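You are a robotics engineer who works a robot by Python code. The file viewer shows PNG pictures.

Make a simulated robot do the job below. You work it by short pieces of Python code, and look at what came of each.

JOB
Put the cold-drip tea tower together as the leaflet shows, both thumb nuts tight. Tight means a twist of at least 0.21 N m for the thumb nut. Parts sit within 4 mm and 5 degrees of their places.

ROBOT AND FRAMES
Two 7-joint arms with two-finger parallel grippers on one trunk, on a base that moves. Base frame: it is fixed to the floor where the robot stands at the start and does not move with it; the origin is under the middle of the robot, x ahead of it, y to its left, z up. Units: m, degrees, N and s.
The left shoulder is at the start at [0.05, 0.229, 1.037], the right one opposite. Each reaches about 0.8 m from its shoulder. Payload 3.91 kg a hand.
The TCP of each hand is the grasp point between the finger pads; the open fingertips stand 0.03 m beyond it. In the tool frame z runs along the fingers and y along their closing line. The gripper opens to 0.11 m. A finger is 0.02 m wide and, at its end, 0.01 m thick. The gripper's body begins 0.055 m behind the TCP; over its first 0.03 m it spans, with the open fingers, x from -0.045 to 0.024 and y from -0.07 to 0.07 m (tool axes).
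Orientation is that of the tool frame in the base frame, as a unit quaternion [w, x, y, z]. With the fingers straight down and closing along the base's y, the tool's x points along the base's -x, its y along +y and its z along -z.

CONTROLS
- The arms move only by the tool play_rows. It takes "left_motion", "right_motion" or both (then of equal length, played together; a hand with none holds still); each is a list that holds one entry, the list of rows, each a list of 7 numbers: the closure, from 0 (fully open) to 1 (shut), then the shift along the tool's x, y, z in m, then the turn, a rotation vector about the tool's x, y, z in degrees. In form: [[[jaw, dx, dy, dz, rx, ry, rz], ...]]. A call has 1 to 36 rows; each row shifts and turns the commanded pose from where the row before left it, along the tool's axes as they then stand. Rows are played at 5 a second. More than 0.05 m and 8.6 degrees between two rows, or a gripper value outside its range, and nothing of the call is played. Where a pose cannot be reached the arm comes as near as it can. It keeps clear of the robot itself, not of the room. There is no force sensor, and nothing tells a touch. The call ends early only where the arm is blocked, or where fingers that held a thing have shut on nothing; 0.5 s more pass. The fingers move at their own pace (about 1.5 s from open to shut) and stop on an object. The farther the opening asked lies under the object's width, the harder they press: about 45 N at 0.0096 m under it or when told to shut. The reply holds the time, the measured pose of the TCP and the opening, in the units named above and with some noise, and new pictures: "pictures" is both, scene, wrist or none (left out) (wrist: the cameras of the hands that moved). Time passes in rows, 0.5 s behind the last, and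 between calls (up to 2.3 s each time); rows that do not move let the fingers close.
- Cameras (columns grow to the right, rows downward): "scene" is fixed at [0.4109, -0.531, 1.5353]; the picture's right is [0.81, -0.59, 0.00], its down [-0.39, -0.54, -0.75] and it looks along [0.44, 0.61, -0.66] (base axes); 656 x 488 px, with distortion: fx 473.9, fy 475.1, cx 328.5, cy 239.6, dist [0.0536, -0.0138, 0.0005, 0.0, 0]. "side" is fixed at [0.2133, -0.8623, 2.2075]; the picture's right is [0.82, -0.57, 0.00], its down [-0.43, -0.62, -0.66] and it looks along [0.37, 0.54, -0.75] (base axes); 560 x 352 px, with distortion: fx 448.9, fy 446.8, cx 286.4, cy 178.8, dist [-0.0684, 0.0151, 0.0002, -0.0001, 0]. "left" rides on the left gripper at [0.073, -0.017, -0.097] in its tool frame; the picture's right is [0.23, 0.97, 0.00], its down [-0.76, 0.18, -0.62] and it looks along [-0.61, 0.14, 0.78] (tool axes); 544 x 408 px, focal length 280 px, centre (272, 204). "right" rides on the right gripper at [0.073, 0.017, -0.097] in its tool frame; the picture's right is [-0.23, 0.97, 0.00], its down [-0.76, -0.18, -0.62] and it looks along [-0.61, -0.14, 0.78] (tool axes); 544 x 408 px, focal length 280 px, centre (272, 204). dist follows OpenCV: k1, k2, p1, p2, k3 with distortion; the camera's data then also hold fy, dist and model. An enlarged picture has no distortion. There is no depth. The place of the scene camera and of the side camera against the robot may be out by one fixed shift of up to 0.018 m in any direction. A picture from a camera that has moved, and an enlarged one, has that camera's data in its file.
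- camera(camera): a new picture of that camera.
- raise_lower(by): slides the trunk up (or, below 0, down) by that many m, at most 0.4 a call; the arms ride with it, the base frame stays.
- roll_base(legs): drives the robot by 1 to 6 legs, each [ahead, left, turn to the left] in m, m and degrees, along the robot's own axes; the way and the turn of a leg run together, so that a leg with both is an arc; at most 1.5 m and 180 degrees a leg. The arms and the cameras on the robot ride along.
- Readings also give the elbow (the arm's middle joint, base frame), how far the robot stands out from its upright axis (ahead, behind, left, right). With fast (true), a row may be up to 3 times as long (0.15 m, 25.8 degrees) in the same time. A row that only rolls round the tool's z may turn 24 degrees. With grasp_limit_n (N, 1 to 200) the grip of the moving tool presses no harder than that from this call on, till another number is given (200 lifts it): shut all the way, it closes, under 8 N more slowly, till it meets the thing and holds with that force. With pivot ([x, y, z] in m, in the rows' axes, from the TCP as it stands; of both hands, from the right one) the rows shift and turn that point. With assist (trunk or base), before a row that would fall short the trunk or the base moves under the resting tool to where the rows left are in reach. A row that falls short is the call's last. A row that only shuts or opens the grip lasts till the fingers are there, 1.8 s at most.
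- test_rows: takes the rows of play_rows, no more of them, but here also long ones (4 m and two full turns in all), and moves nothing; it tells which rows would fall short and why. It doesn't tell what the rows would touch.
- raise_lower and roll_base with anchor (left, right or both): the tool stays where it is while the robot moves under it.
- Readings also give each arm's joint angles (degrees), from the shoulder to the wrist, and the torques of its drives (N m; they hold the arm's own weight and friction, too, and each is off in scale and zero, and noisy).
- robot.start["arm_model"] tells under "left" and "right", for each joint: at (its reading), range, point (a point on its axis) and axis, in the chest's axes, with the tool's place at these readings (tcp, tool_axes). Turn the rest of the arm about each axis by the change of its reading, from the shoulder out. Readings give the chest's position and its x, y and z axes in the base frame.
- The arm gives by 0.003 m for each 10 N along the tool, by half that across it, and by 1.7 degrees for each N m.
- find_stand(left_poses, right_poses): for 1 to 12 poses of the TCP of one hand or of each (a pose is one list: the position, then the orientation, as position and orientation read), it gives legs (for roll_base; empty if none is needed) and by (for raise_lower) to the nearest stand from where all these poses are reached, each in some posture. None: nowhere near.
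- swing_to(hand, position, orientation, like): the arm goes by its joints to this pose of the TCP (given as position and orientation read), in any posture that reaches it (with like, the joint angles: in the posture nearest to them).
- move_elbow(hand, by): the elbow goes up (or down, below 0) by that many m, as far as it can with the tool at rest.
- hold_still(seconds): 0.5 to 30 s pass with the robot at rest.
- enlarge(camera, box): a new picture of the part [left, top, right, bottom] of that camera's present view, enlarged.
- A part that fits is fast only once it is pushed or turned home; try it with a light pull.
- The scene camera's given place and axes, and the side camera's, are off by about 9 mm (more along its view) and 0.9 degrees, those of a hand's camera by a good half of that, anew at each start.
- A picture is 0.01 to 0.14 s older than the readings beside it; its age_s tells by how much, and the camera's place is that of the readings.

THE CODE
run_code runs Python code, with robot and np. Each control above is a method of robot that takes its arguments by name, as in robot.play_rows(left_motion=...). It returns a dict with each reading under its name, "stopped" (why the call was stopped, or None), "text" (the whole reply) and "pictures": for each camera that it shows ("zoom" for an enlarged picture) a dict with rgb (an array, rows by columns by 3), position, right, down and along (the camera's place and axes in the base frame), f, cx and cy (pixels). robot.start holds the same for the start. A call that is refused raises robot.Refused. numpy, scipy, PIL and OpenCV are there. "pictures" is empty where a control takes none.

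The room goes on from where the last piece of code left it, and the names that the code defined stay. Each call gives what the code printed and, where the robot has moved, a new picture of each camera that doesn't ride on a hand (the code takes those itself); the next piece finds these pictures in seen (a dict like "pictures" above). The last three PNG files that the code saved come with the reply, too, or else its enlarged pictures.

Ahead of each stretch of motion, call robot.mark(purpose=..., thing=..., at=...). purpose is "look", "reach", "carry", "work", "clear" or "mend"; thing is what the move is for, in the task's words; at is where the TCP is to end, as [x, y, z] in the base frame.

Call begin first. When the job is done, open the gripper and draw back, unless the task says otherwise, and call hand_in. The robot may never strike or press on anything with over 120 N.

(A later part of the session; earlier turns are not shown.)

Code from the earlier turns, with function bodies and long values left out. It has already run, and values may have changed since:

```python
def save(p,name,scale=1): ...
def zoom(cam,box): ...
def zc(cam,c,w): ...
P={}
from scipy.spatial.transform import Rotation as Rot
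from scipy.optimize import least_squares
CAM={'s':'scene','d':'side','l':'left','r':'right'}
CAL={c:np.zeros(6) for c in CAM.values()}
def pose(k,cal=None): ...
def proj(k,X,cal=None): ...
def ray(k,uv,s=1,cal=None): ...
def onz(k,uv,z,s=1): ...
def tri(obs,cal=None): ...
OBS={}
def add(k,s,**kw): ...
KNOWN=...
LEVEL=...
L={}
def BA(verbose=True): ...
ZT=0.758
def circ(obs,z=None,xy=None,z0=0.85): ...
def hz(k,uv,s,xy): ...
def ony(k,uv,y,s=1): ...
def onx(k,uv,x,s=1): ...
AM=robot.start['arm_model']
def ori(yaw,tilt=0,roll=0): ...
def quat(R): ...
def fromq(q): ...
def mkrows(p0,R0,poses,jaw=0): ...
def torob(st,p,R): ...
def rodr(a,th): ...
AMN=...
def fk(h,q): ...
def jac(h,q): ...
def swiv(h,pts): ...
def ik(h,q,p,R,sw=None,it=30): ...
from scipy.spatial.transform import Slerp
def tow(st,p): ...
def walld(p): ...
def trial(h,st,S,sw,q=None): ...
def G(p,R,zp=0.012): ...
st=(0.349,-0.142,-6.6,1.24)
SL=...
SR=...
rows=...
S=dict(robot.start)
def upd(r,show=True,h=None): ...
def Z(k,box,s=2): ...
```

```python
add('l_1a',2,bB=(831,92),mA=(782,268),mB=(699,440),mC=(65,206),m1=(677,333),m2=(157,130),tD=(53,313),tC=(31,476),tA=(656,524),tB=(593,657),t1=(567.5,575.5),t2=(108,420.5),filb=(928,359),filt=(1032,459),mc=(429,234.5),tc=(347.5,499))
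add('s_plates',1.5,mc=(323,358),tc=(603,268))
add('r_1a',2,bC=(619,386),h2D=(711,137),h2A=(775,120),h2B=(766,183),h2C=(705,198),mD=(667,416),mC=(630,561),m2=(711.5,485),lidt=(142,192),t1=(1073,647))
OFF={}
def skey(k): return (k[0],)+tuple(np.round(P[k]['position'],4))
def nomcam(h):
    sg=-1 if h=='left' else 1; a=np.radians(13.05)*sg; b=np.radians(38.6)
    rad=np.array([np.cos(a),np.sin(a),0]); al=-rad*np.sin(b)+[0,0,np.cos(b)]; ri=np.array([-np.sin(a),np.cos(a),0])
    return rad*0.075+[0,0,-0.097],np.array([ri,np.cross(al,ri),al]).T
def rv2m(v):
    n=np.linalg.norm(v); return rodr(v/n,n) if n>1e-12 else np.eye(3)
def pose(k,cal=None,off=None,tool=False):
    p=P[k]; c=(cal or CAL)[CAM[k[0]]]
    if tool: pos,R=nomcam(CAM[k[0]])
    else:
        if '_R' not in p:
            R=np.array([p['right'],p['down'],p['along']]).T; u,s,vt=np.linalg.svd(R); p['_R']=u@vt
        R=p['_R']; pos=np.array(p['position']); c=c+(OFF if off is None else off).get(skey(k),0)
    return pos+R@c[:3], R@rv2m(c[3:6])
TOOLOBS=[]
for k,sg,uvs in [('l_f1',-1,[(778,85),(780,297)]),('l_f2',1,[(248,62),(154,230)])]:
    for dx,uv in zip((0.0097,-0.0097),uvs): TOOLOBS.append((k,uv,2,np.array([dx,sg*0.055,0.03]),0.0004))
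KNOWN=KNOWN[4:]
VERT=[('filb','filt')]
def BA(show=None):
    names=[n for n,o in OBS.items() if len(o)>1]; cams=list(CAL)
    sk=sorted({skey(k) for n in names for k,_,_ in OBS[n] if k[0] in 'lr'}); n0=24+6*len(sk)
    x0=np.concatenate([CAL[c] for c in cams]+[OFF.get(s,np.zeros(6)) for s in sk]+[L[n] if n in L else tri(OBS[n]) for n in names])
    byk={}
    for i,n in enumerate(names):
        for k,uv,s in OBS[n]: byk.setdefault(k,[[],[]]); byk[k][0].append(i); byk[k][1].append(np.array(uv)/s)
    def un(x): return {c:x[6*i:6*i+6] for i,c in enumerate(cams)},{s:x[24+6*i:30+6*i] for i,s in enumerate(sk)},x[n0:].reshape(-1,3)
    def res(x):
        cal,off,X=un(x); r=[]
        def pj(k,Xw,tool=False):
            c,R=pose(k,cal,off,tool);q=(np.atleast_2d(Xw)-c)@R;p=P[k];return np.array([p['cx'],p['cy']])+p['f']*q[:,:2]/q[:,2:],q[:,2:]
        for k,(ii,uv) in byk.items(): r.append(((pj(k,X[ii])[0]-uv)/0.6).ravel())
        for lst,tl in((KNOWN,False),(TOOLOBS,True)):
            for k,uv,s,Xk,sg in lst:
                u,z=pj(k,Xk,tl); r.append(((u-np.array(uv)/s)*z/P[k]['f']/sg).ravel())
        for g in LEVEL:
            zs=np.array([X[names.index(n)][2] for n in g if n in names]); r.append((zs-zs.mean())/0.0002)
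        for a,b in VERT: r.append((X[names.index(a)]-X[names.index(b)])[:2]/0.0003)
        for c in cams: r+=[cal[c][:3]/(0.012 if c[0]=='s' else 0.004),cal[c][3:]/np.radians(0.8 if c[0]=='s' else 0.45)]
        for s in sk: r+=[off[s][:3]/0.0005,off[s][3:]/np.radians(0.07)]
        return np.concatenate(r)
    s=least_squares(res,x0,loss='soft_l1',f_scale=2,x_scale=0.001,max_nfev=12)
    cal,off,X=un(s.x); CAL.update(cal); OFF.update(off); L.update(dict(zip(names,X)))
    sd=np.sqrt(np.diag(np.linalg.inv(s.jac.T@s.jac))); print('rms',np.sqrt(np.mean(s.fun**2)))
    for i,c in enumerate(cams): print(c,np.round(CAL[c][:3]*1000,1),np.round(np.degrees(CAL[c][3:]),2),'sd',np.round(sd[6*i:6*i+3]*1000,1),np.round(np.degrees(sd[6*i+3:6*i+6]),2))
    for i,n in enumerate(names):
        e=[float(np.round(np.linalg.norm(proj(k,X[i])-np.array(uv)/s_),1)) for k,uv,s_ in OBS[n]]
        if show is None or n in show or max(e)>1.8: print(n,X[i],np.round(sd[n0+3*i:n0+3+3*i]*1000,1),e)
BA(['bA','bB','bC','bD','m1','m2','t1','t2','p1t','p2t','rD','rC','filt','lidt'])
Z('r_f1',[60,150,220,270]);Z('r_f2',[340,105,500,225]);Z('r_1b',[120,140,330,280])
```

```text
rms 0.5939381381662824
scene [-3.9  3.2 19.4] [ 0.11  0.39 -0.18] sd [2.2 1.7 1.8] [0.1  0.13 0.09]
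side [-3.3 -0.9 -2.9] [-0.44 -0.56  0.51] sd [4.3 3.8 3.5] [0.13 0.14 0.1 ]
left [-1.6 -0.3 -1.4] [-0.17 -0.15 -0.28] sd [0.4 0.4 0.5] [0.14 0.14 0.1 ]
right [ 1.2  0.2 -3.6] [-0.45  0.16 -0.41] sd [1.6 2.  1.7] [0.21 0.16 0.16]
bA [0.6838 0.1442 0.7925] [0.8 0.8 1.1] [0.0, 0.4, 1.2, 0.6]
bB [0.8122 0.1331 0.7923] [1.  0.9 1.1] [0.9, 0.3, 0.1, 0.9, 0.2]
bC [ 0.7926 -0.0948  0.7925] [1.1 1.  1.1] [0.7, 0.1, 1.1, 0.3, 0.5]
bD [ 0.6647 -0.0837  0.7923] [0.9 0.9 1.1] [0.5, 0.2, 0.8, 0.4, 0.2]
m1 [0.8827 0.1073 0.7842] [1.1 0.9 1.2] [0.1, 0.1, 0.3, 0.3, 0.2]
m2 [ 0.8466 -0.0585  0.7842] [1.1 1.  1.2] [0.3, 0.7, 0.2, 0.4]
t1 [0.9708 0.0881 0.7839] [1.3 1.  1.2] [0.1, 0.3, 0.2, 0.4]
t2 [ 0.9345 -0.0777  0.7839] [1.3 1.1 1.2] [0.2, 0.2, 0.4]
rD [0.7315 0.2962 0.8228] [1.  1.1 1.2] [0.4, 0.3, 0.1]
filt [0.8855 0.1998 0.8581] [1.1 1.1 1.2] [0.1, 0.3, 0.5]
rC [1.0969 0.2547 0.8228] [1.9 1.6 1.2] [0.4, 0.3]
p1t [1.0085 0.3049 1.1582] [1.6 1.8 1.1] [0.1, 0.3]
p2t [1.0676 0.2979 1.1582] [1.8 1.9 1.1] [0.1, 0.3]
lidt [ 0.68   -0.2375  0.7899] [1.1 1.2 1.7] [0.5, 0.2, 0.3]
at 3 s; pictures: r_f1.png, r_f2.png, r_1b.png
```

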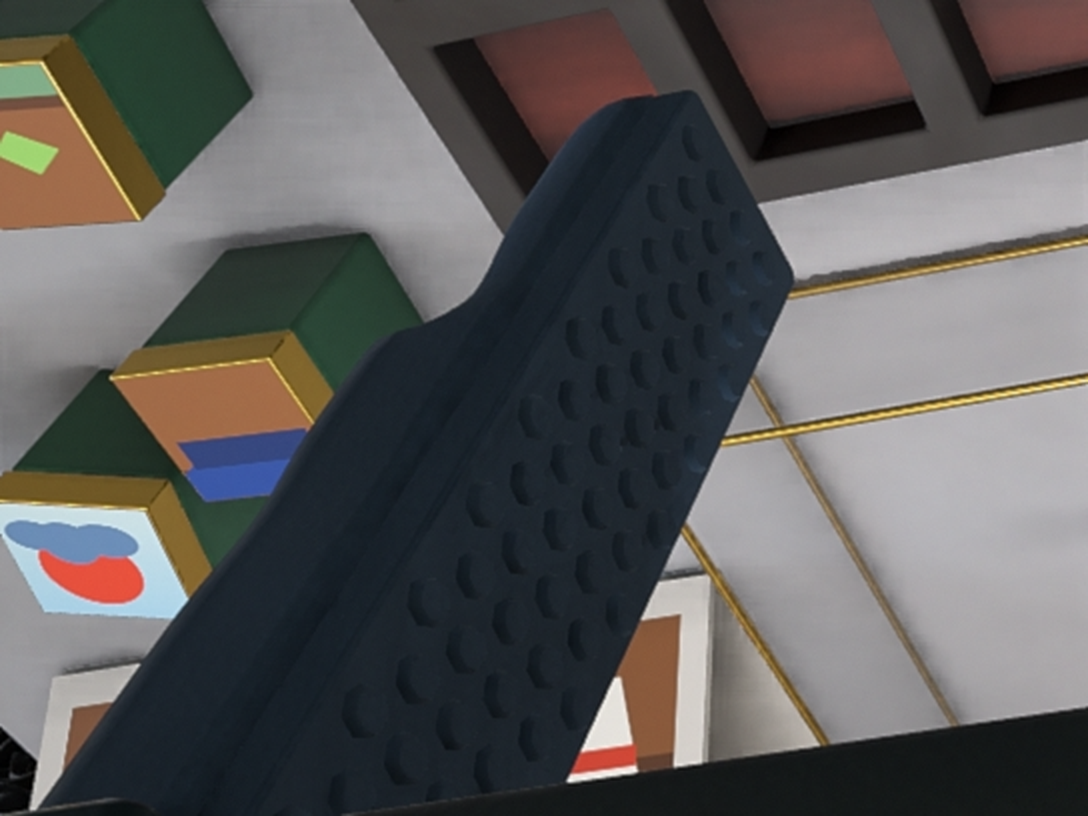

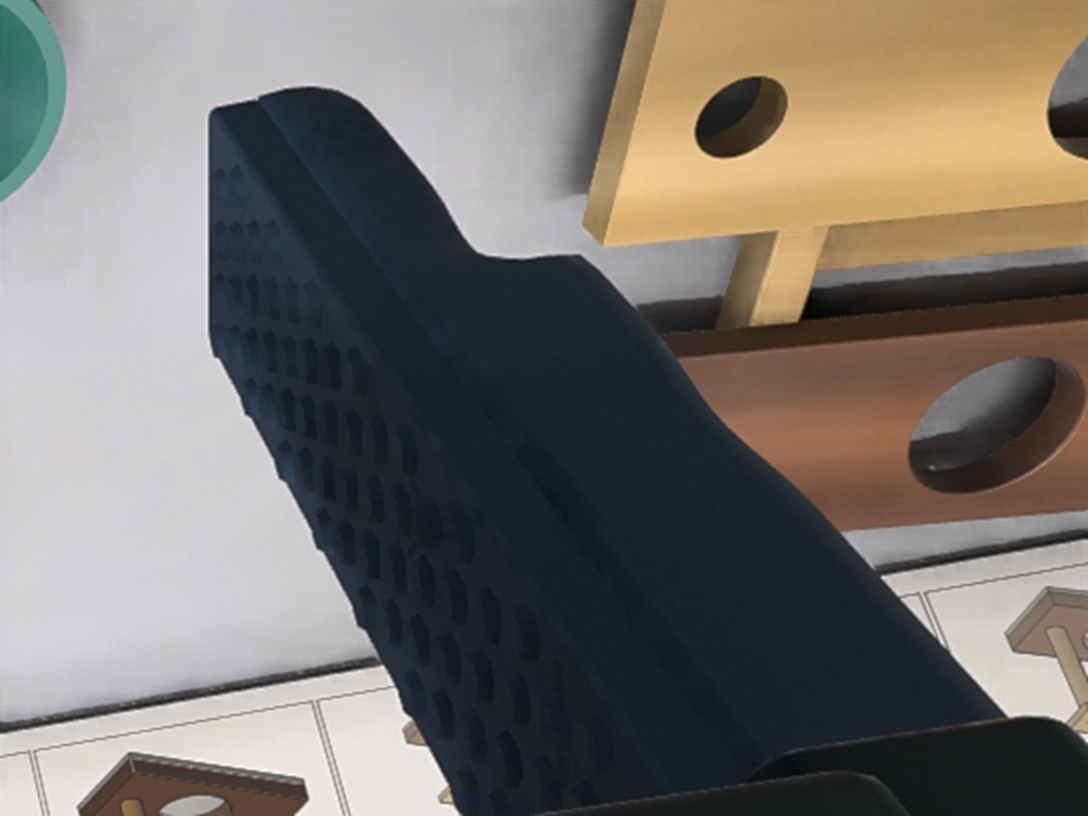

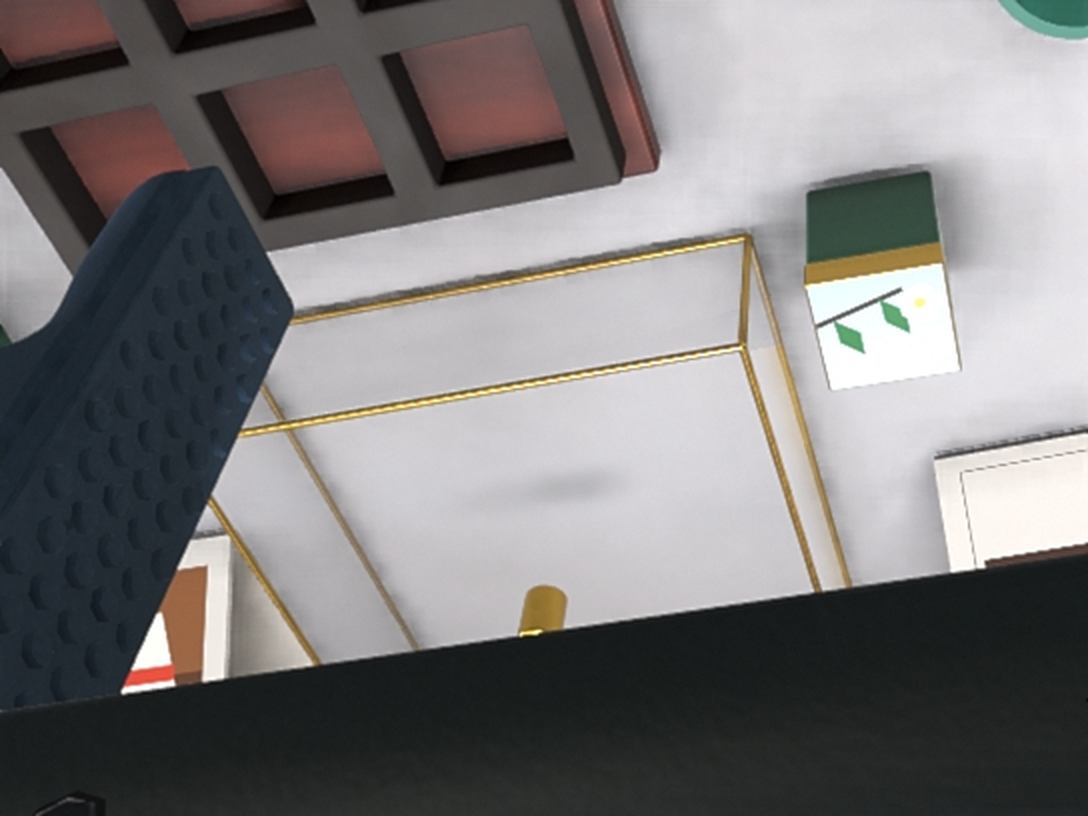

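```python
for k,sg,uvs in [('r_f1',-1,[(694,89),(795,277)]),('r_f2',1,[(210,109),(210,343)])]:
    for dx,uv in zip((0.0097,-0.0097),uvs): TOOLOBS.append((k,uv,2,np.array([dx,sg*0.055,0.03]),0.0004))
BA(['bA','bC','p1t'])
g=onz('r_1b',(748,237),ZT,2);print('case',g,hz('r_1b',(742,347),2,g))
g=onz('r_1b',(930,171),ZT,2);print('tin',g,hz('r_1b',(945,264),2,g))
ca=circ([('s_rack2',1.5,[(662,262),(752,213),(842,263),(750,312)]),('l_1b',2,[(184,710),(256,666),(329,712),(256,760)]),('d_rack',2,[(918,160),(975,119),(1036,162),(978,204)])]);print('car top',ca)
print('car band',circ([('s_rack2',1.5,[(608,415),(740,489),(862,425),(740,341)]),('l_1b',2,[(136,610),(238,538),(335,610),(236,676)])]))
print('bulb band',circ([('s_rack',1.5,[(445,208),(582,281),(717,200),(580,129)]),('l_1b',2,[(719,290),(800,152),(980,70),(1020,293),(850,381)])]))
print('funnel',circ([('s_fun',1.5,[(528,190),(652,81),(801,215),(678,323)]),('r_1a',2,[(160,480),(245,399),(317,465),(229,551)])],z0=.78))
print('post1',hz('l_1b',(603,440),2,L['p1t']),hz('l_1b',(668,414),2,L['p1t']),hz('l_1b',(823,750),2,L['p1t']),hz('l_1b',(916,716),2,L['p1t']))
# clearance model
def cyl(x,y,r,z0,z1): return ('c',x,y,r,z0,z1)
def box(x,y,hx,hy,yaw,z0,z1): return ('b',x,y,hx,hy,yaw,z0,z1)
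W=dict(table=[box(0.88,-0.4,0.3,0.8,-6.6,0.73,ZT)],base=[box(.738,.025,.065,.115,-4.9,ZT,.7925)],rack=[box(.918,.314,.185,.04,-6.6,ZT,.823)],
 post1=[cyl(1.008,.305,.0125,.82,.973),cyl(1.008,.305,.009,.97,1.158)],post2=[cyl(1.067,.298,.0125,.82,.973),cyl(1.067,.298,.009,.97,1.158)],
 chamber=[cyl(.79,.329,.029,.82,.907)],bulb=[cyl(.903,.316,.05,.82,.89),cyl(.903,.316,.04,.82,.905),cyl(.903,.316,.029,.82,.932)],carafe=[cyl(1.119,.176,.043,ZT,.85),cyl(1.119,.176,.029,ZT,.883)],
 filt=[cyl(.8855,.2,.007,ZT,.858),cyl(.8855,.2,.024,ZT,.763)],n1=[cyl(.7415,.216,.015,ZT,.78)],n2=[cyl(.802,.24,.015,ZT,.78)],
 shelf=[box(.8645,.0245,.029,.107,-12.3,.772,.7845)],top=[box(.9525,.005,.029,.107,-12.3,.772,.7845)],funnel=[cyl(.787,-.227,.03,ZT,.782)],lid=[cyl(.68,-.237,.031,ZT,.769),cyl(.68,-.237,.01,ZT,.79)],
 tin=[box(.885,-.33,.03,.03,-6,ZT,.82)],case=[box(.96,-.52,.12,.12,-3,ZT,.84),cyl(.96,-.52,.02,ZT,.87)],tray=[box(.71,-.52,.13,.13,0,ZT,.80)])
def sdf(o,X):
    if o[0]=='c': a=np.hypot(X[:,0]-o[1],X[:,1]-o[2])-o[3]; z0,z1=o[4:6]; D=np.stack([a,np.maximum(z0-X[:,2],X[:,2]-z1)],1)
    else:
        c,s=np.cos(np.radians(o[5])),np.sin(np.radians(o[5])); dx,dy=X[:,0]-o[1],X[:,1]-o[2]
        D=np.stack([abs(c*dx+s*dy)-o[3],abs(-s*dx+c*dy)-o[4],np.maximum(o[6]-X[:,2],X[:,2]-o[7])],1)
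    return np.linalg.norm(np.maximum(D,0),axis=1)+np.minimum(D.max(1),0)
def leafd(X):
    o=np.array([1.028,.092,ZT]);u=np.array([-.0397,-.4187,0]);v=np.array([.155,-.0147,.26])
    d=X-o; a=np.clip(d@u/(u@u),0,1);b=np.clip(d@v/(v@v),0,1); return np.linalg.norm(d-a[:,None]*u-b[:,None]*v,axis=1)
def grid(xs,ys,zs,r=0,step=0.008):
    g=np.stack(np.meshgrid(*[np.linspace(a,b,max(2,int(abs(b-a)/step)+2)) for a,b in(xs,ys,zs)]),-1).reshape(-1,3); return np.c_[g,np.full(len(g),r)]
def handpts(h,gap):
    c,R=nomcam(h); g=gap/2
    return dict(fing=np.vstack([grid((-.01,.01),(s*g,s*(g+.01)),(.01,.03)) for s in(1,-1)]+[grid((-.01,.01),(s*g,s*(g+.016)),(-.055,.01)) for s in(1,-1)]),
      body=np.vstack([grid((-.024,.024),(-.056,.056),(-.1,-.055),step=.012),grid((-.045,-.024),(-.015,.015),(-.1,-.058))]),
      cam=np.array([list(c-R[:,2]*.013)+[.021],list(c*[.75,.75,0]+[0,0,-.115])+[.01]]),wrist=np.array([[0,0,z,r] for z,r in[(-.11,.038),(-.13,.038),(-.16,.038),(-.19,.05)]]))
def stand(): 
    c=S['chest position'];a=S['chest axes'][0]; return (c[0],c[1],np.degrees(np.arctan2(a[1],a[0])),c[2])
def clear(h,q,gap,st=None,skip=(),load=None):
    st=st or stand(); p,R,pts,_=fk(h,q); out={}
    parts=handpts(h,gap)
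    if load is not None: parts['load']=load
    parts={n:np.c_[tow(st,v[:,:3]@R.T+p),v[:,3]] for n,v in parts.items()}
    t=np.linspace(0,1,14)[:,None]; parts['fore']=np.c_[tow(st,pts[3]+(pts[5]-pts[3])*t),np.interp(t[:,0],[0,.15,.35,.5,1],[.065,.055,.048,.04,.04])]
    for n,v in parts.items():
        for on,os in list(W.items())+[('wall',0),('leaf',0)]:
            if on in skip: continue
            d=walld(v) if on=='wall' else leafd(v[:,:3]) if on=='leaf' else np.min([sdf(o,v) for o in os],0)
            out[n+'-'+on]=float((d-v[:,3]).min())
    return out
def worst(cl,th=0.025):
    o={k:min((c[k],i) for i,c in enumerate(cl)) for k in cl[0]}
    return {k:(round(v[0]*1000),v[1]) for k,v in sorted(o.items(),key=lambda kv:kv[1]) if v[0]<th}
st=stand()[:3]+(1.24,)
RW=(np.array([.81,-.26,.875]),ori(95,36))
qR,e=ik('right',[50,25,-60,79,85,-70,-66],*torob(st,*RW),60);print(qR,e)
q0=np.array(S['right_joint angles']); qs=[q0+(qR-q0)*t for t in np.linspace(0,1,15)]
print(np.array([tow(st,fk('right',q)[0]) for q in qs[::2]])); print(worst([clear('right',q,.11,st) for q in qs],0.12))
```

```text
rms 0.570872238660498
scene [-1.3  2.1 19. ] [ 0.1   0.3  -0.35] sd [1.9 1.6 1.3] [0.09 0.11 0.08]
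side [-0.1 -1.8 -5.8] [-0.43 -0.63  0.33] sd [3.9 3.8 2.7] [0.13 0.13 0.08]
left [-2.2 -0.8 -1.1] [-0.35  0.04 -0.41] sd [0.4 0.4 0.5] [0.13 0.12 0.09]
right [ 4.   1.7 -3.6] [-0.57 -0.01 -0.74] sd [0.4 0.4 0.5] [0.14 0.11 0.11]
bA [0.6854 0.145  0.7915] [0.7 0.6 0.9] [0.0, 0.4, 1.2, 0.6]
bC [ 0.7954 -0.094   0.7915] [0.8 0.7 1. ] [0.7, 0.1, 1.1, 0.3, 0.5]
p1t [1.0104 0.3078 1.1581] [1.5 1.7 1.1] [0.1, 0.3]
case [ 0.8698 -0.3617  0.758 ] (0.8218, 0.0001)
tin [ 0.864  -0.2929  0.758 ] (0.8144, -0.0009)
car top (array([1.1223, 0.176 , 0.8836, 0.0286]), 1.24)
car band (array([1.1258, 0.1798, 0.8205, 0.043 ]), 1.34)
bulb band (array([0.9074, 0.3218, 0.8616, 0.0508]), 1.11)
funnel (array([ 0.7914, -0.2268,  0.7792,  0.0301]), 0.29)
post1 (0.8167, 0.0106) (0.8228, -0.013) (0.9712, 0.0116) (0.9729, -0.0127)
[ 43.0659  27.8359 -55.2506  80.4333  81.6217 -73.7143 -66.2683] 2.5307252493954257e-06
[[ 0.6732 -0.2819  1.2927]
 [ 0.6489 -0.1908  1.3026]
 [ 0.6784 -0.141   1.3699]
 [ 0.7875 -0.1475  1.4093]
 [ 0.9229 -0.1919  1.3452]
 [ 0.9936 -0.2379  1.1793]
 [ 0.9467 -0.2594  0.9918]
 [ 0.81   -0.26    0.875 ]]
{'fing-tin': (57, 14), 'fing-funnel': (64, 14), 'cam-case': (65, 14), 'fing-lid': (79, 14), 'body-tin': (85, 14), 'fing-table': (87, 14), 'cam-tin': (90, 14), 'cam-tray': (93, 14), 'body-case': (107, 14), 'wrist-case': (107, 14), 'wrist-tin': (111, 14), 'fing-leaf': (115, 13)}
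at 3 s; pictures: none, as the robot has not moved
```

```python
robot.mark(purpose='reach',thing='posts of the tea tower',at=[0.863,0.033,1.29])
r=upd(robot.raise_lower(by=0.2),False)
robot.mark(purpose='reach',thing='green funnel',at=[float(v) for v in RW[0]])
r=upd(robot.swing_to(hand='right',position=[float(v) for v in RW[0]],orientation=quat(RW[1]),like=[float(v) for v in qR]))
Z('l_2a',[200,0,480,200]); P['r_2']=robot.camera(camera='right')['pictures']['right'];save(P['r_2'],'b.png',1.5)
```

```text
time: 10.3
left_position: [0.8634, 0.0346, 1.2883]
left_orientation: [0.0, 0.055, 0.999, 0.001]
left_finger_gap: 0.11
left_joint angles: [114.5, 37.6, -83.1, 77.0, 105.3, -115.2, 44.1]
left_joint torques: [12.79, -1.99, 5.26, -0.11, -0.27, 0.15, -0.26]
left_elbow: [0.6747, 0.2316, 1.35]
right_position: [0.8108, -0.2602, 0.8732]
right_orientation: [-0.209, 0.701, -0.641, -0.231]
right_finger_gap: 0.11
right_joint angles: [42.9, 27.5, -54.5, 80.3, 81.5, -74.3, -66.4]
right_joint torques: [12.19, -0.03, 4.76, 2.97, 0.49, 0.14, -0.03]
right_elbow: [0.5629, -0.5226, 1.0394]
trunk travel left (down, up): [-0.457, 0.046]
robot x, y, heading: [0.3496, -0.1438, -6.1]
stands out: [0.548, 0.295, 0.468, 0.432]
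chest position: [0.3502, -0.1406, 1.2369]
chest axes: [[0.9942, -0.1079, 0.0], [0.1079, 0.9942, 0.0], [0.0, 0.0, 1.0]]
at 10 s; pictures: scene, side, l_2a.png, b.png
```

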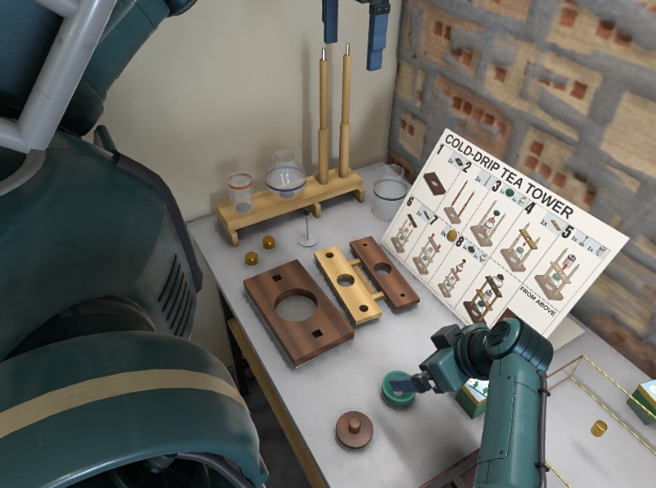

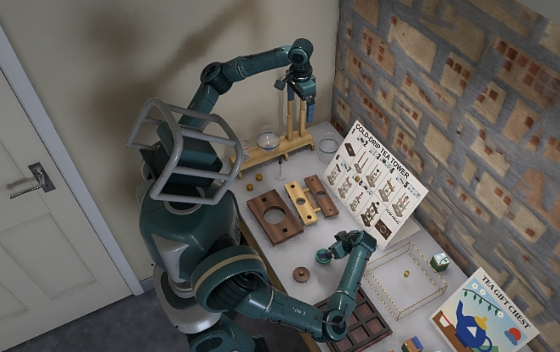

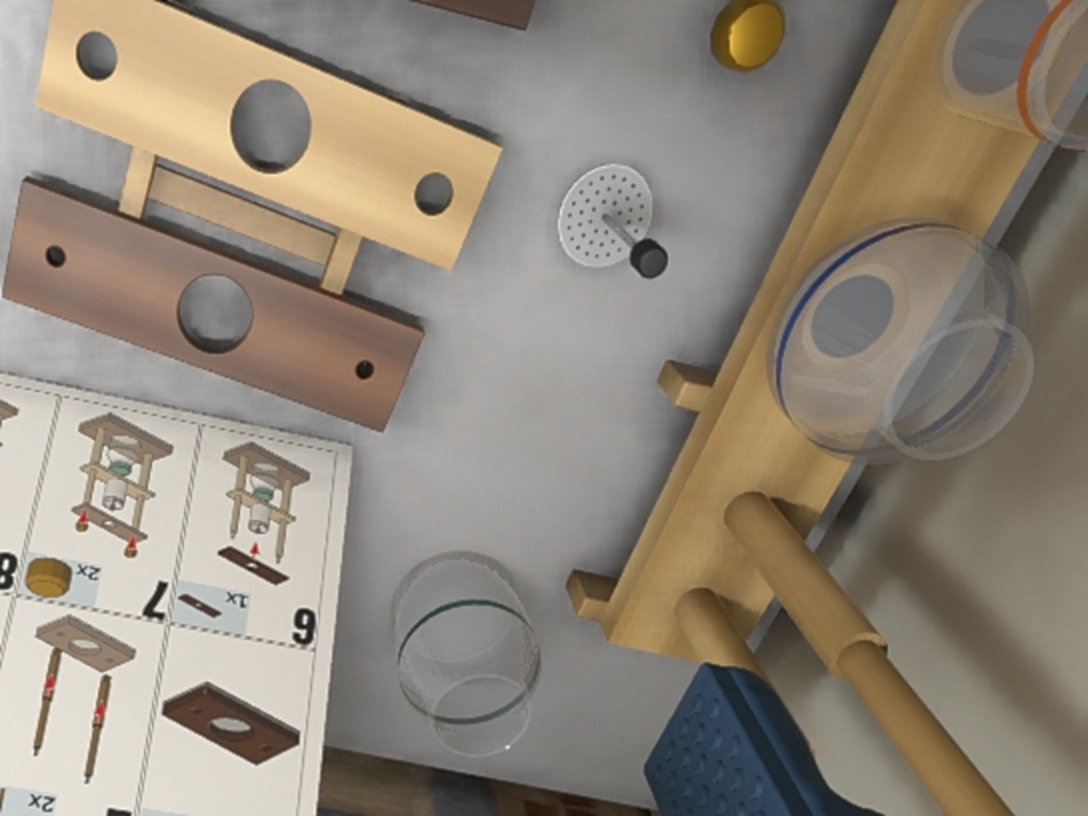

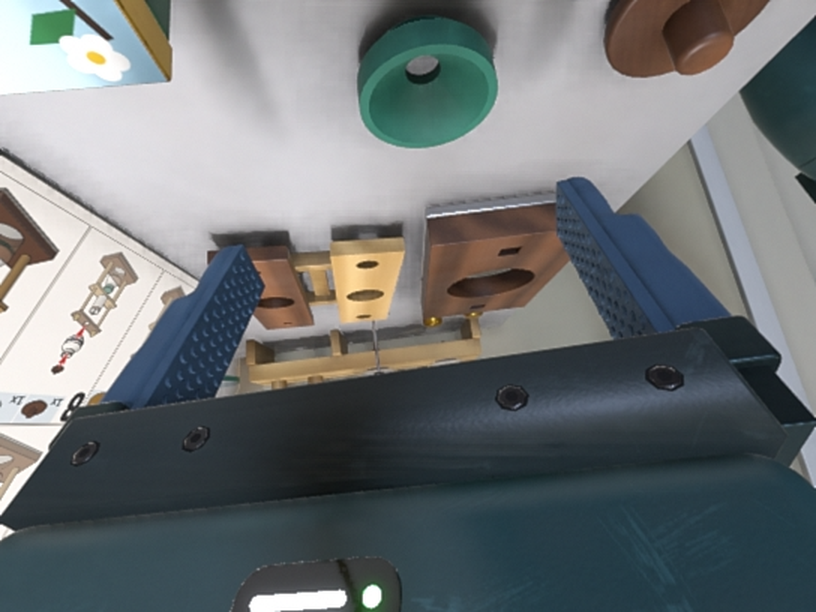

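```python
Z('r_2a',[170,110,390,260]);Z('r_2b',[270,125,390,225]);Z('r_2c',[230,0,500,110])
```

```text
at 10 s; pictures: r_2a.png, r_2b.png, r_2c.png
```

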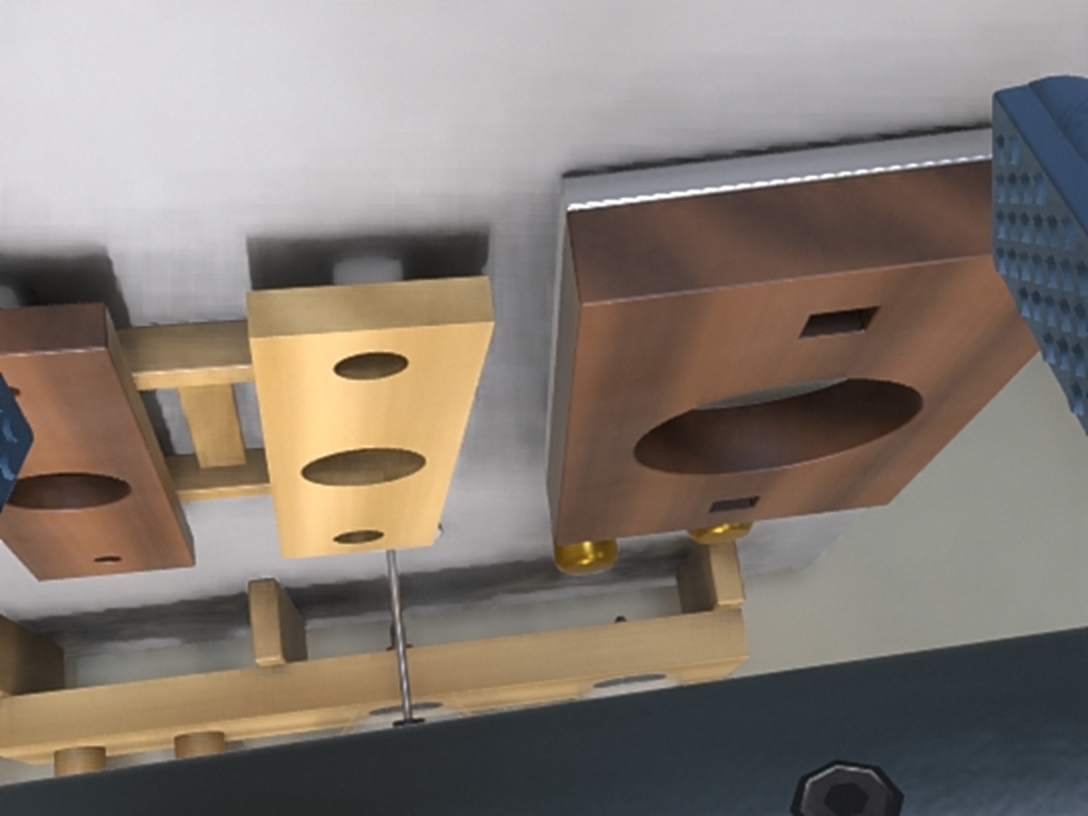

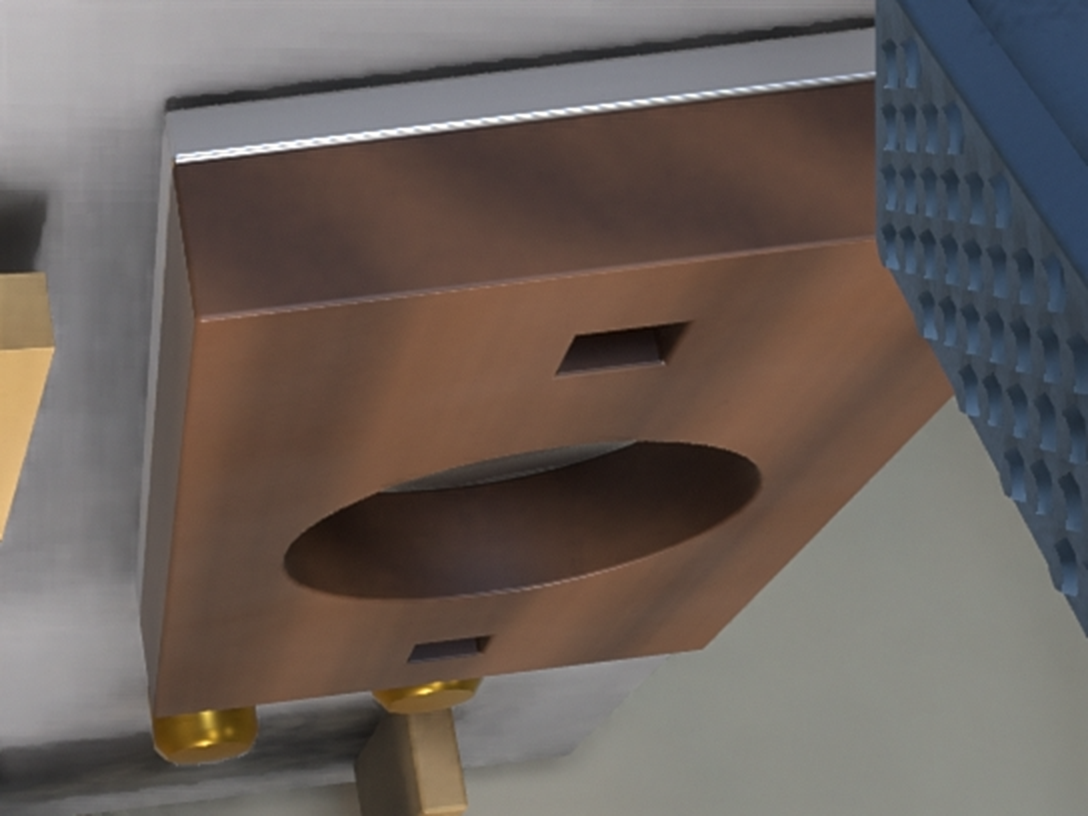

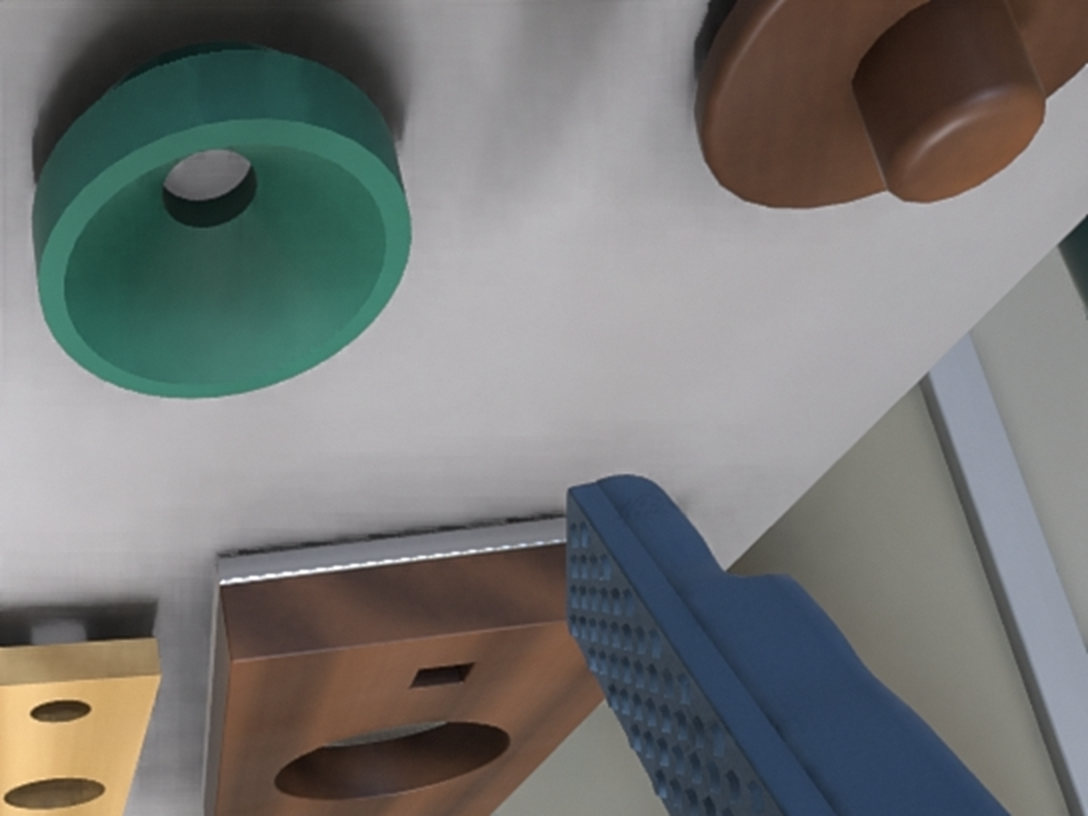

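```python
add('l_2a',2,bB=(526,28),mA=(502,148),mB=(452,269),mC=(36,104),m1=(434,194),m2=(97,55.5),mc=(271,126),tD=(24,179),tC=(3,297),tA=(424,331),tB=(384,431),t1=(365,369.5),t2=(56,255.5),tc=(215,313.5),filb=(606,216),filt=(652,262),rC=(608,644),n2=(753,34))
add('r_2a',2,mC=(249,338),mD=(494,321),mA=(433,545),mB=(282,558),m2=(371,366),m1=(358.5,537.5),tD=(107,347),tA=(196,566),tB=(40,580),t1=(108,559),rD=(748,657))
add('r_2b',2,bC=(196,321),bB=(155,718),bA=(703,649),h2C=(575,335),h2D=(694,321),h2A=(666,365),h2B=(554,377),h1C=(415,644),h1D=(495,635),h1A=(483,654),h1B=(406,663))
BA(['bA','bB','bC','bD','m1','m2','t1','t2','p1t','p2t','rD','rC','filt','lidt','n1','n2','tabc'])
def holes():
    H1=np.mean([L['h1'+c] for c in 'ABCD'],0);H2=np.mean([L['h2'+c] for c in 'ABCD'],0); print('H',H1,H2,np.linalg.norm(H1-H2),np.degrees(np.arctan2(*(H1-H2)[[0,1]])));return H1,H2
H1,H2=holes()
def vcyl(obs,x0):
    def res(x): return [abs(_lat(k,uv,s,x))-x[2] for k,s,pts in obs for uv in pts]
    o=least_squares(res,list(x0[:2])+[0.012],x_scale=.001); return o.x,np.round(o.fun*1000,1)
def _lat(k,uv,s,x):
    c,d=ray(k,uv,s); n=np.array([d[1],-d[0]]);n/=np.linalg.norm(n); return (c[:2]-x[:2])@n
O1=[('s_rack2',1.5,[(192,100),(270,100),(193,330),(266,330)]),('l_1b',2,[(612,460),(682,432),(815,738),(908,705)]),('r_2a',2,[(175,745),(225,740)]),('l_2a',2,[(828,665),(880,636)])]
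O2=[('s_rack2',1.5,[(352,10),(428,10),(346,285),(417,285)]),('r_2a',2,[(54,765),(106,758)]),('l_2a',2,[(684,630),(730,618)])]
print(vcyl(O1,L['p1t']),vcyl(O2,L['p2t']))
from scipy.interpolate import CubicSpline, PchipInterpolator
CMD={'left':(tow(stand(),fk('left',S['left_joint angles'])[0]),ori(stand()[2])),'right':RW}
CMD['left']=(np.array([.8631,.0339,1.2886]),ori(-6.2))
JAW={'left':0.,'right':0.}
def path(h,wps,v=0.2,w=35,nmin=2,blend=0.04,start=None):
    p0,R0=start or CMD[h]; ps=np.array([p0]+[a for a,b in wps],float); Rs=Rot.concatenate([R0]+[b for a,b in wps])
    d=np.maximum(np.linalg.norm(np.diff(ps,axis=0),axis=1)/v,np.degrees((Rs[:-1].inv()*Rs[1:]).magnitude())/w); d=np.maximum(d,1e-6)
    s=np.r_[0,np.cumsum(d)]; Tt=s[-1]; ta=min(0.5,Tt); n=max(nmin,int(np.ceil((Tt+ta)/0.2)))
    t=(np.arange(n)+.5)/n*(Tt+ta); vel=np.minimum(1,np.minimum(t,Tt+ta-t)/ta); u=np.cumsum(vel);u=np.clip(u/u[-1]*Tt,0,Tt)
    sl=Slerp(s,Rs); out=[]
    for x in u:
        b=min(blend/v,x,Tt-x); xs=np.clip(x+np.linspace(-b,b,9),0,Tt)
        out.append((np.array([np.interp(xs,s,ps[:,i]).mean() for i in range(3)]),sl(xs).mean()))
    return out
def check(h,pl,gap=None,skip=(),load=None,sws=None,th=0.025,q=None):
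    st=stand(); q0=np.array(q if q is not None else S[h+'_joint angles']); gap=gap or S[h+'_finger_gap']
    for sw in sws or [None]:
        q=q0.copy(); cl=[];mm=999;em=0
        for p,R in pl:
            q,e=ik(h,q,*torob(st,p,R),sw); cl.append(clear(h,q,gap,st,skip,load)); mm=min(mm,np.minimum(q-AMN[h]['rng'][:,0],AMN[h]['rng'][:,1]-q).min());em=max(e,em)
        print('sw',sw,'n',len(pl),'margin',round(mm),'err %.3f'%em,np.round(q),worst(cl,th))
    if len(pl)<=36: print(robot.test_rows(**{h+'_motion':[mkrows(*CMD[h],pl,JAW[h])]})['text'])
LOG=[]
def rep(h):
    p=np.array(S[h+'_position']);R=fromq(S[h+'_orientation']); q=S[h+'_joint angles']
    print(h,'t',S['time'],'pos',p,'err mm',np.round((p-CMD[h][0])*1000,1),'deg',np.round((R*CMD[h][1].inv()).as_rotvec(degrees=True),2),'gap',S[h+'_finger_gap'],'\n  q',q,'sw',round(swiv(h,fk(h,q)[2])),'tau',S[h+'_joint torques'],'elbow',S[h+'_elbow'],'chest z',S['chest position'][2])
def play(h,pl,jaw=None,show=True,**kw):
    for i in range(0,len(pl),36):
        seg=pl[i:i+36]; rows=mkrows(*CMD[h],seg)
        for j,rw in enumerate(rows): rw[0]=float(JAW[h] if jaw is None else jaw if np.isscalar(jaw) else jaw[i+j])
        r=upd(robot.play_rows(**{h+'_motion':[rows]},**kw),False); CMD[h]=(np.array(seg[-1][0]),seg[-1][1]); JAW[h]=rows[-1][0]
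        LOG.append((h,CMD[h],dict(S)))
        if r['stopped']: print(r['text']); raise RuntimeError('stopped')
    if show: rep(h)
    return r
def jw(gap): return float(np.clip(1-gap/0.11,0,1))
def mark(pu,th,p): robot.mark(purpose=pu,thing=th,at=[float(v) for v in p])
Rg=ori(33,45); pre=G([1.009,.306,.95],Rg,0.075)
pl=path('left',[(np.array([.90,.17,1.12]),ori(22,35)),pre]); check('left',pl,0.06,sws=[None,50,90],th=.05)
```

```text
rms 0.5990317449008362
scene [-1.6  3.2 20.6] [ 0.18  0.29 -0.38] sd [1.5 1.3 0.9] [0.08 0.09 0.06]
side [-0.6  0.6 -3.3] [-0.34 -0.63  0.3 ] sd [3.3 3.2 1.9] [0.11 0.11 0.06]
left [-2.3 -0.8 -1.1] [-0.36  0.09 -0.36] sd [0.4 0.3 0.5] [0.09 0.1  0.07]
right [ 4.   1.9 -4. ] [-0.56  0.01 -0.7 ] sd [0.3 0.3 0.5] [0.07 0.08 0.08]
bA [0.6854 0.1454 0.7916] [0.5 0.5 0.6] [0.2, 0.5, 1.3, 0.5, 0.5]
bB [0.8139 0.1348 0.7917] [0.5 0.6 0.6] [0.8, 0.4, 0.1, 0.8, 0.0, 0.7, 0.7]
bC [ 0.7954 -0.0934  0.7916] [0.4 0.5 0.5] [0.4, 0.1, 1.3, 0.5, 0.6, 0.4]
bD [ 0.667  -0.0828  0.7915] [0.4 0.5 0.6] [0.6, 0.3, 0.9, 0.6, 0.1]
m1 [0.8847 0.1092 0.7838] [0.6 0.6 0.6] [0.3, 0.1, 0.3, 0.3, 0.1, 0.3, 0.5]
m2 [ 0.849  -0.057   0.7838] [0.5 0.5 0.6] [0.3, 0.6, 0.2, 0.3, 0.2, 0.1]
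t1 [0.9729 0.0903 0.7836] [0.7 0.7 0.6] [0.2, 0.3, 0.2, 0.3, 0.0, 0.2]
t2 [ 0.937  -0.0758  0.7836] [0.6 0.6 0.6] [0.3, 0.2, 0.3, 0.2]
n1 [0.7431 0.2172 0.7791] [0.7 0.8 0.8] [1.3, 0.5, 0.2]
n2 [0.8031 0.2416 0.7792] [0.7 0.8 0.8] [1.0, 1.0, 0.5, 0.7]
tabc [0.6769 0.4334 0.7568] [1.1 1.4 1.7] [0.6, 0.6, 0.5]
rD [0.7325 0.298  0.822 ] [0.7 0.8 0.7] [0.6, 0.3, 0.1, 0.2]
filt [0.887  0.2019 0.8577] [0.6 0.8 0.8] [0.2, 0.4, 0.4, 0.8]
rC [1.0995 0.2587 0.8219] [1.1 1.  0.8] [0.7, 0.1, 1.3]
p1t [1.0094 0.3078 1.1582] [1.2 1.6 0.9] [0.1, 0.3]
p2t [1.0688 0.3012 1.1582] [1.3 1.6 0.9] [0.1, 0.2]
lidt [ 0.6825 -0.2371  0.7901] [0.6 0.5 1. ] [0.4, 0.1, 0.2]
H [0.7473 0.1104 0.7918] [ 0.7332 -0.0584  0.7917] 0.1694569464826912 4.75159296432793
(array([1.0094, 0.3078, 0.0123]), array([ 0. ,  0.6,  0.2,  0. ,  0.1,  0.2, -0.5,  0.2,  0. ,  0.1, -0.3, -0.8])) (array([1.0692, 0.3015, 0.0123]), array([ 0.3, -0.1, -0.2,  0.1,  0.2,  0.2, -0.3, -0.3]))
sw None n 14 margin 1 err 0.000 [  85.   66. -102.   91.   41.  -61.   84.] {'fing-post1': (29, 13), 'fore-wall': (38, 9), 'fing-bulb': (48, 13)}
sw 50 n 14 margin -21 err 0.000 [ 35.  54. -29.  91.  23. -76.  58.] {'fing-post1': (29, 13), 'fing-bulb': (48, 13)}
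sw 90 n 14 margin 4 err 0.000 [  87.   66. -104.   91.   41.  -61.   85.] {'fing-post1': (29, 13), 'fore-wall': (40, 9), 'fing-bulb': (48, 13)}
every row is in reach
at 10 s; pictures: scene, side
```

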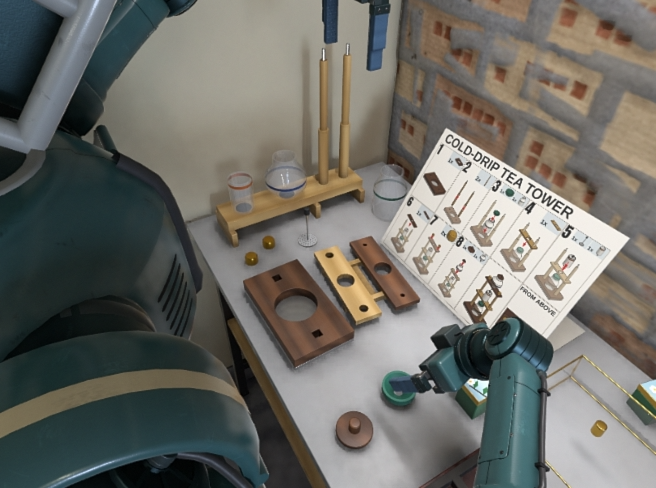

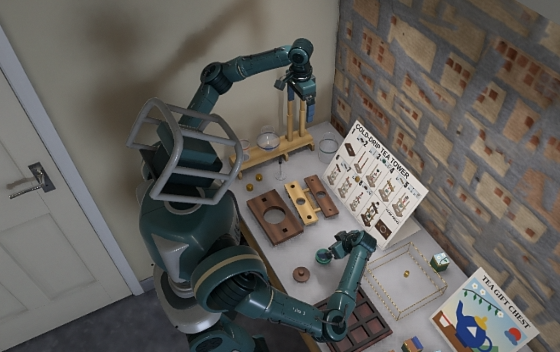

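```python
BH2=[262,282,372,364];BH1=[222,226,332,308]
P['s_h2']=zoom('scene',BH2);P['s_h1']=zoom('scene',BH1)
mark('reach','first post',G([1.0094,.3078,.95],Rg)[0])
r=play('left',pl,jw(0.06))
P['l_3']=robot.camera(camera='left')['pictures']['left'];save(P['l_3'],'a.png',2)
```

```text
left t 13.5 pos [0.9666 0.2775 1.0026] err mm [ 2.1  0.4 -0.4] deg [-0.16  0.27 -0.36] gap 0.0596 
  q [85.3, 65.9, -101.8, 90.8, 41.1, -60.8, 83.3] sw 89 tau [10.13, 0.36, 6.7, 1.39, -0.84, 0.24, -0.31] elbow [0.5966, 0.3366, 1.2219] chest z 1.2366
at 14 s; pictures: scene, side, a.png
```

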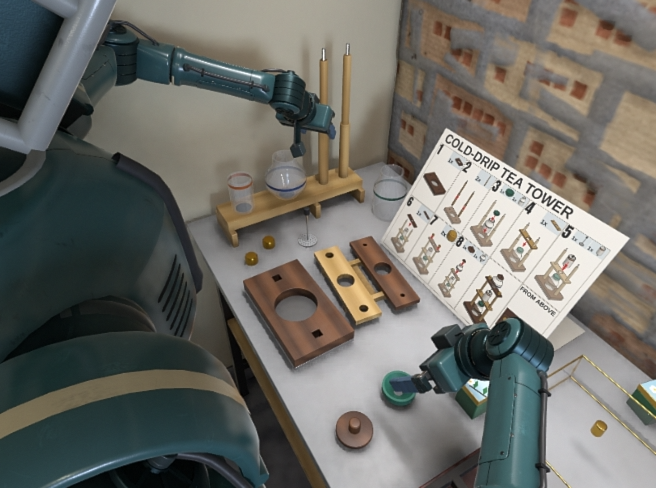

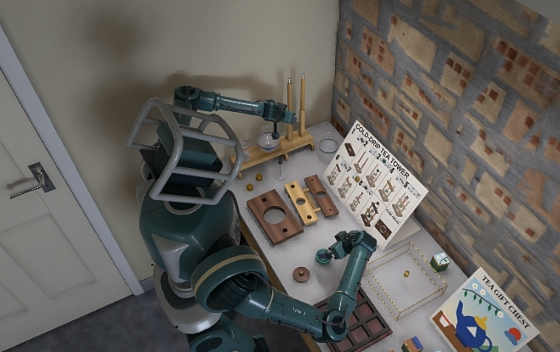

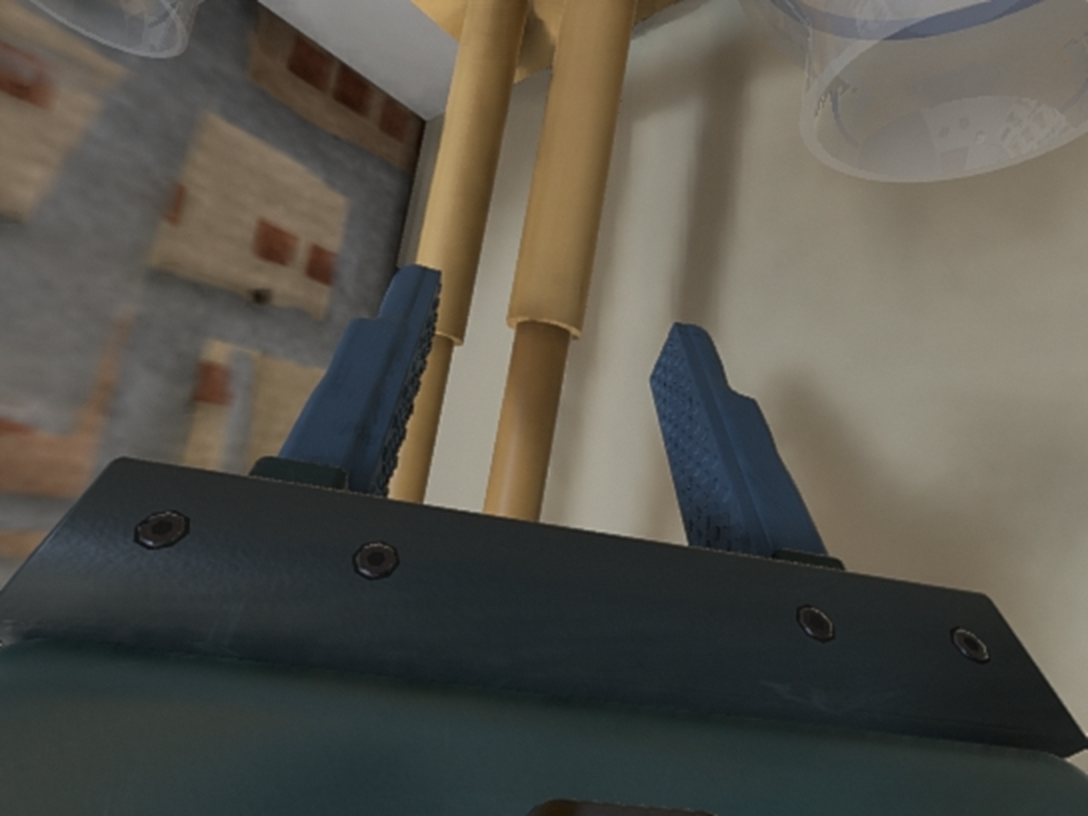

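```python
def campose(k):
    h=CAM[k[0]]; c,Rn=nomcam(h); pose(k); R=P[k]['_R']@Rn.T; return P[k]['position']-R@c,Rot.from_matrix(R)
ST=(0.3504,-0.1404,-6.19,1.2368)
def fkw(h,q=None):
    p,R,_,_=fk(h,q or S[h+'_joint angles']); return tow(ST,p),Rot.from_euler('z',ST[2],degrees=True)*Rot.from_matrix(R)
def cmp(h,k=None):
    for n,(p,R) in [('read',(np.array(S[h+'_position']),fromq(S[h+'_orientation']))),('fk',fkw(h))]+([('cam',campose(k))] if k else []):
        print(n,np.round((p-CMD[h][0])*1000,1),np.round((R*CMD[h][1].inv()).as_rotvec(degrees=True),2))
cmp('left','l_3');cmp('right');print(S['chest position'],S['chest axes'])
o=[('l_3',2,[(564,10),(636,10),(511,300),(584,320)])]
print(vcyl(O1+o,L['p1t']),vcyl(O1[:1]+o,L['p1t']),hz('l_3',(543,327),2,L['p1t']))
o2=[('l_3',2,[(466,10),(527,10),(421,235),(467,310)])]
print(vcyl(O2+o2,L['p2t']),vcyl(O2[:1]+o2,L['p2t']), proj('l_3',L['tabf'])*2)
```

```text
read [ 2.1  0.4 -0.4] [-0.16  0.27 -0.36]
fk [ 0.9  1.2 -0.8] [-0.07  0.29 -0.24]
cam [ 2.  -0.7  0.1] [-0.17  0.21 -0.24]
read [-0.9 -1.9  0.6] [0.28 0.08 0.05]
fk [ 0.3 -0.6 -0.7] [ 0.19 -0.01  0.08]
[0.3502, -0.1407, 1.2366] [[0.9942, -0.1079, 0.0], [0.1079, 0.9942, 0.0], [0.0, 0.0, 1.0]]
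(array([1.0083, 0.3059, 0.0122]), array([ 0.3,  0.5,  0.5, -0.1, -0.2,  0.5, -0.8,  0.5,  0.6, -0.3, -0.5, -0.4,  0.2, -0.3,  0.4, -0.8])) (array([1.0073, 0.3046, 0.0122]), array([ 0.2,  0.5,  0.4, -0.1, -0.3, -0.1, -0.1, -0.5])) (0.973, 0.0019)
(array([1.068 , 0.2996, 0.0121]), array([ 0.6, -0.1,  0.2,  0.1,  0.8, -0.1, -0.7,  0.3,  0.2,  0.1, -0.2, -1.1])) (array([1.0672, 0.2989, 0.0121]), array([ 0.5,  0.1,  0. ,  0.3, -0. ,  0.4, -0.4, -0.8])) [429.1791 117.1804]
at 14 s; pictures: none, as the robot has not moved
```

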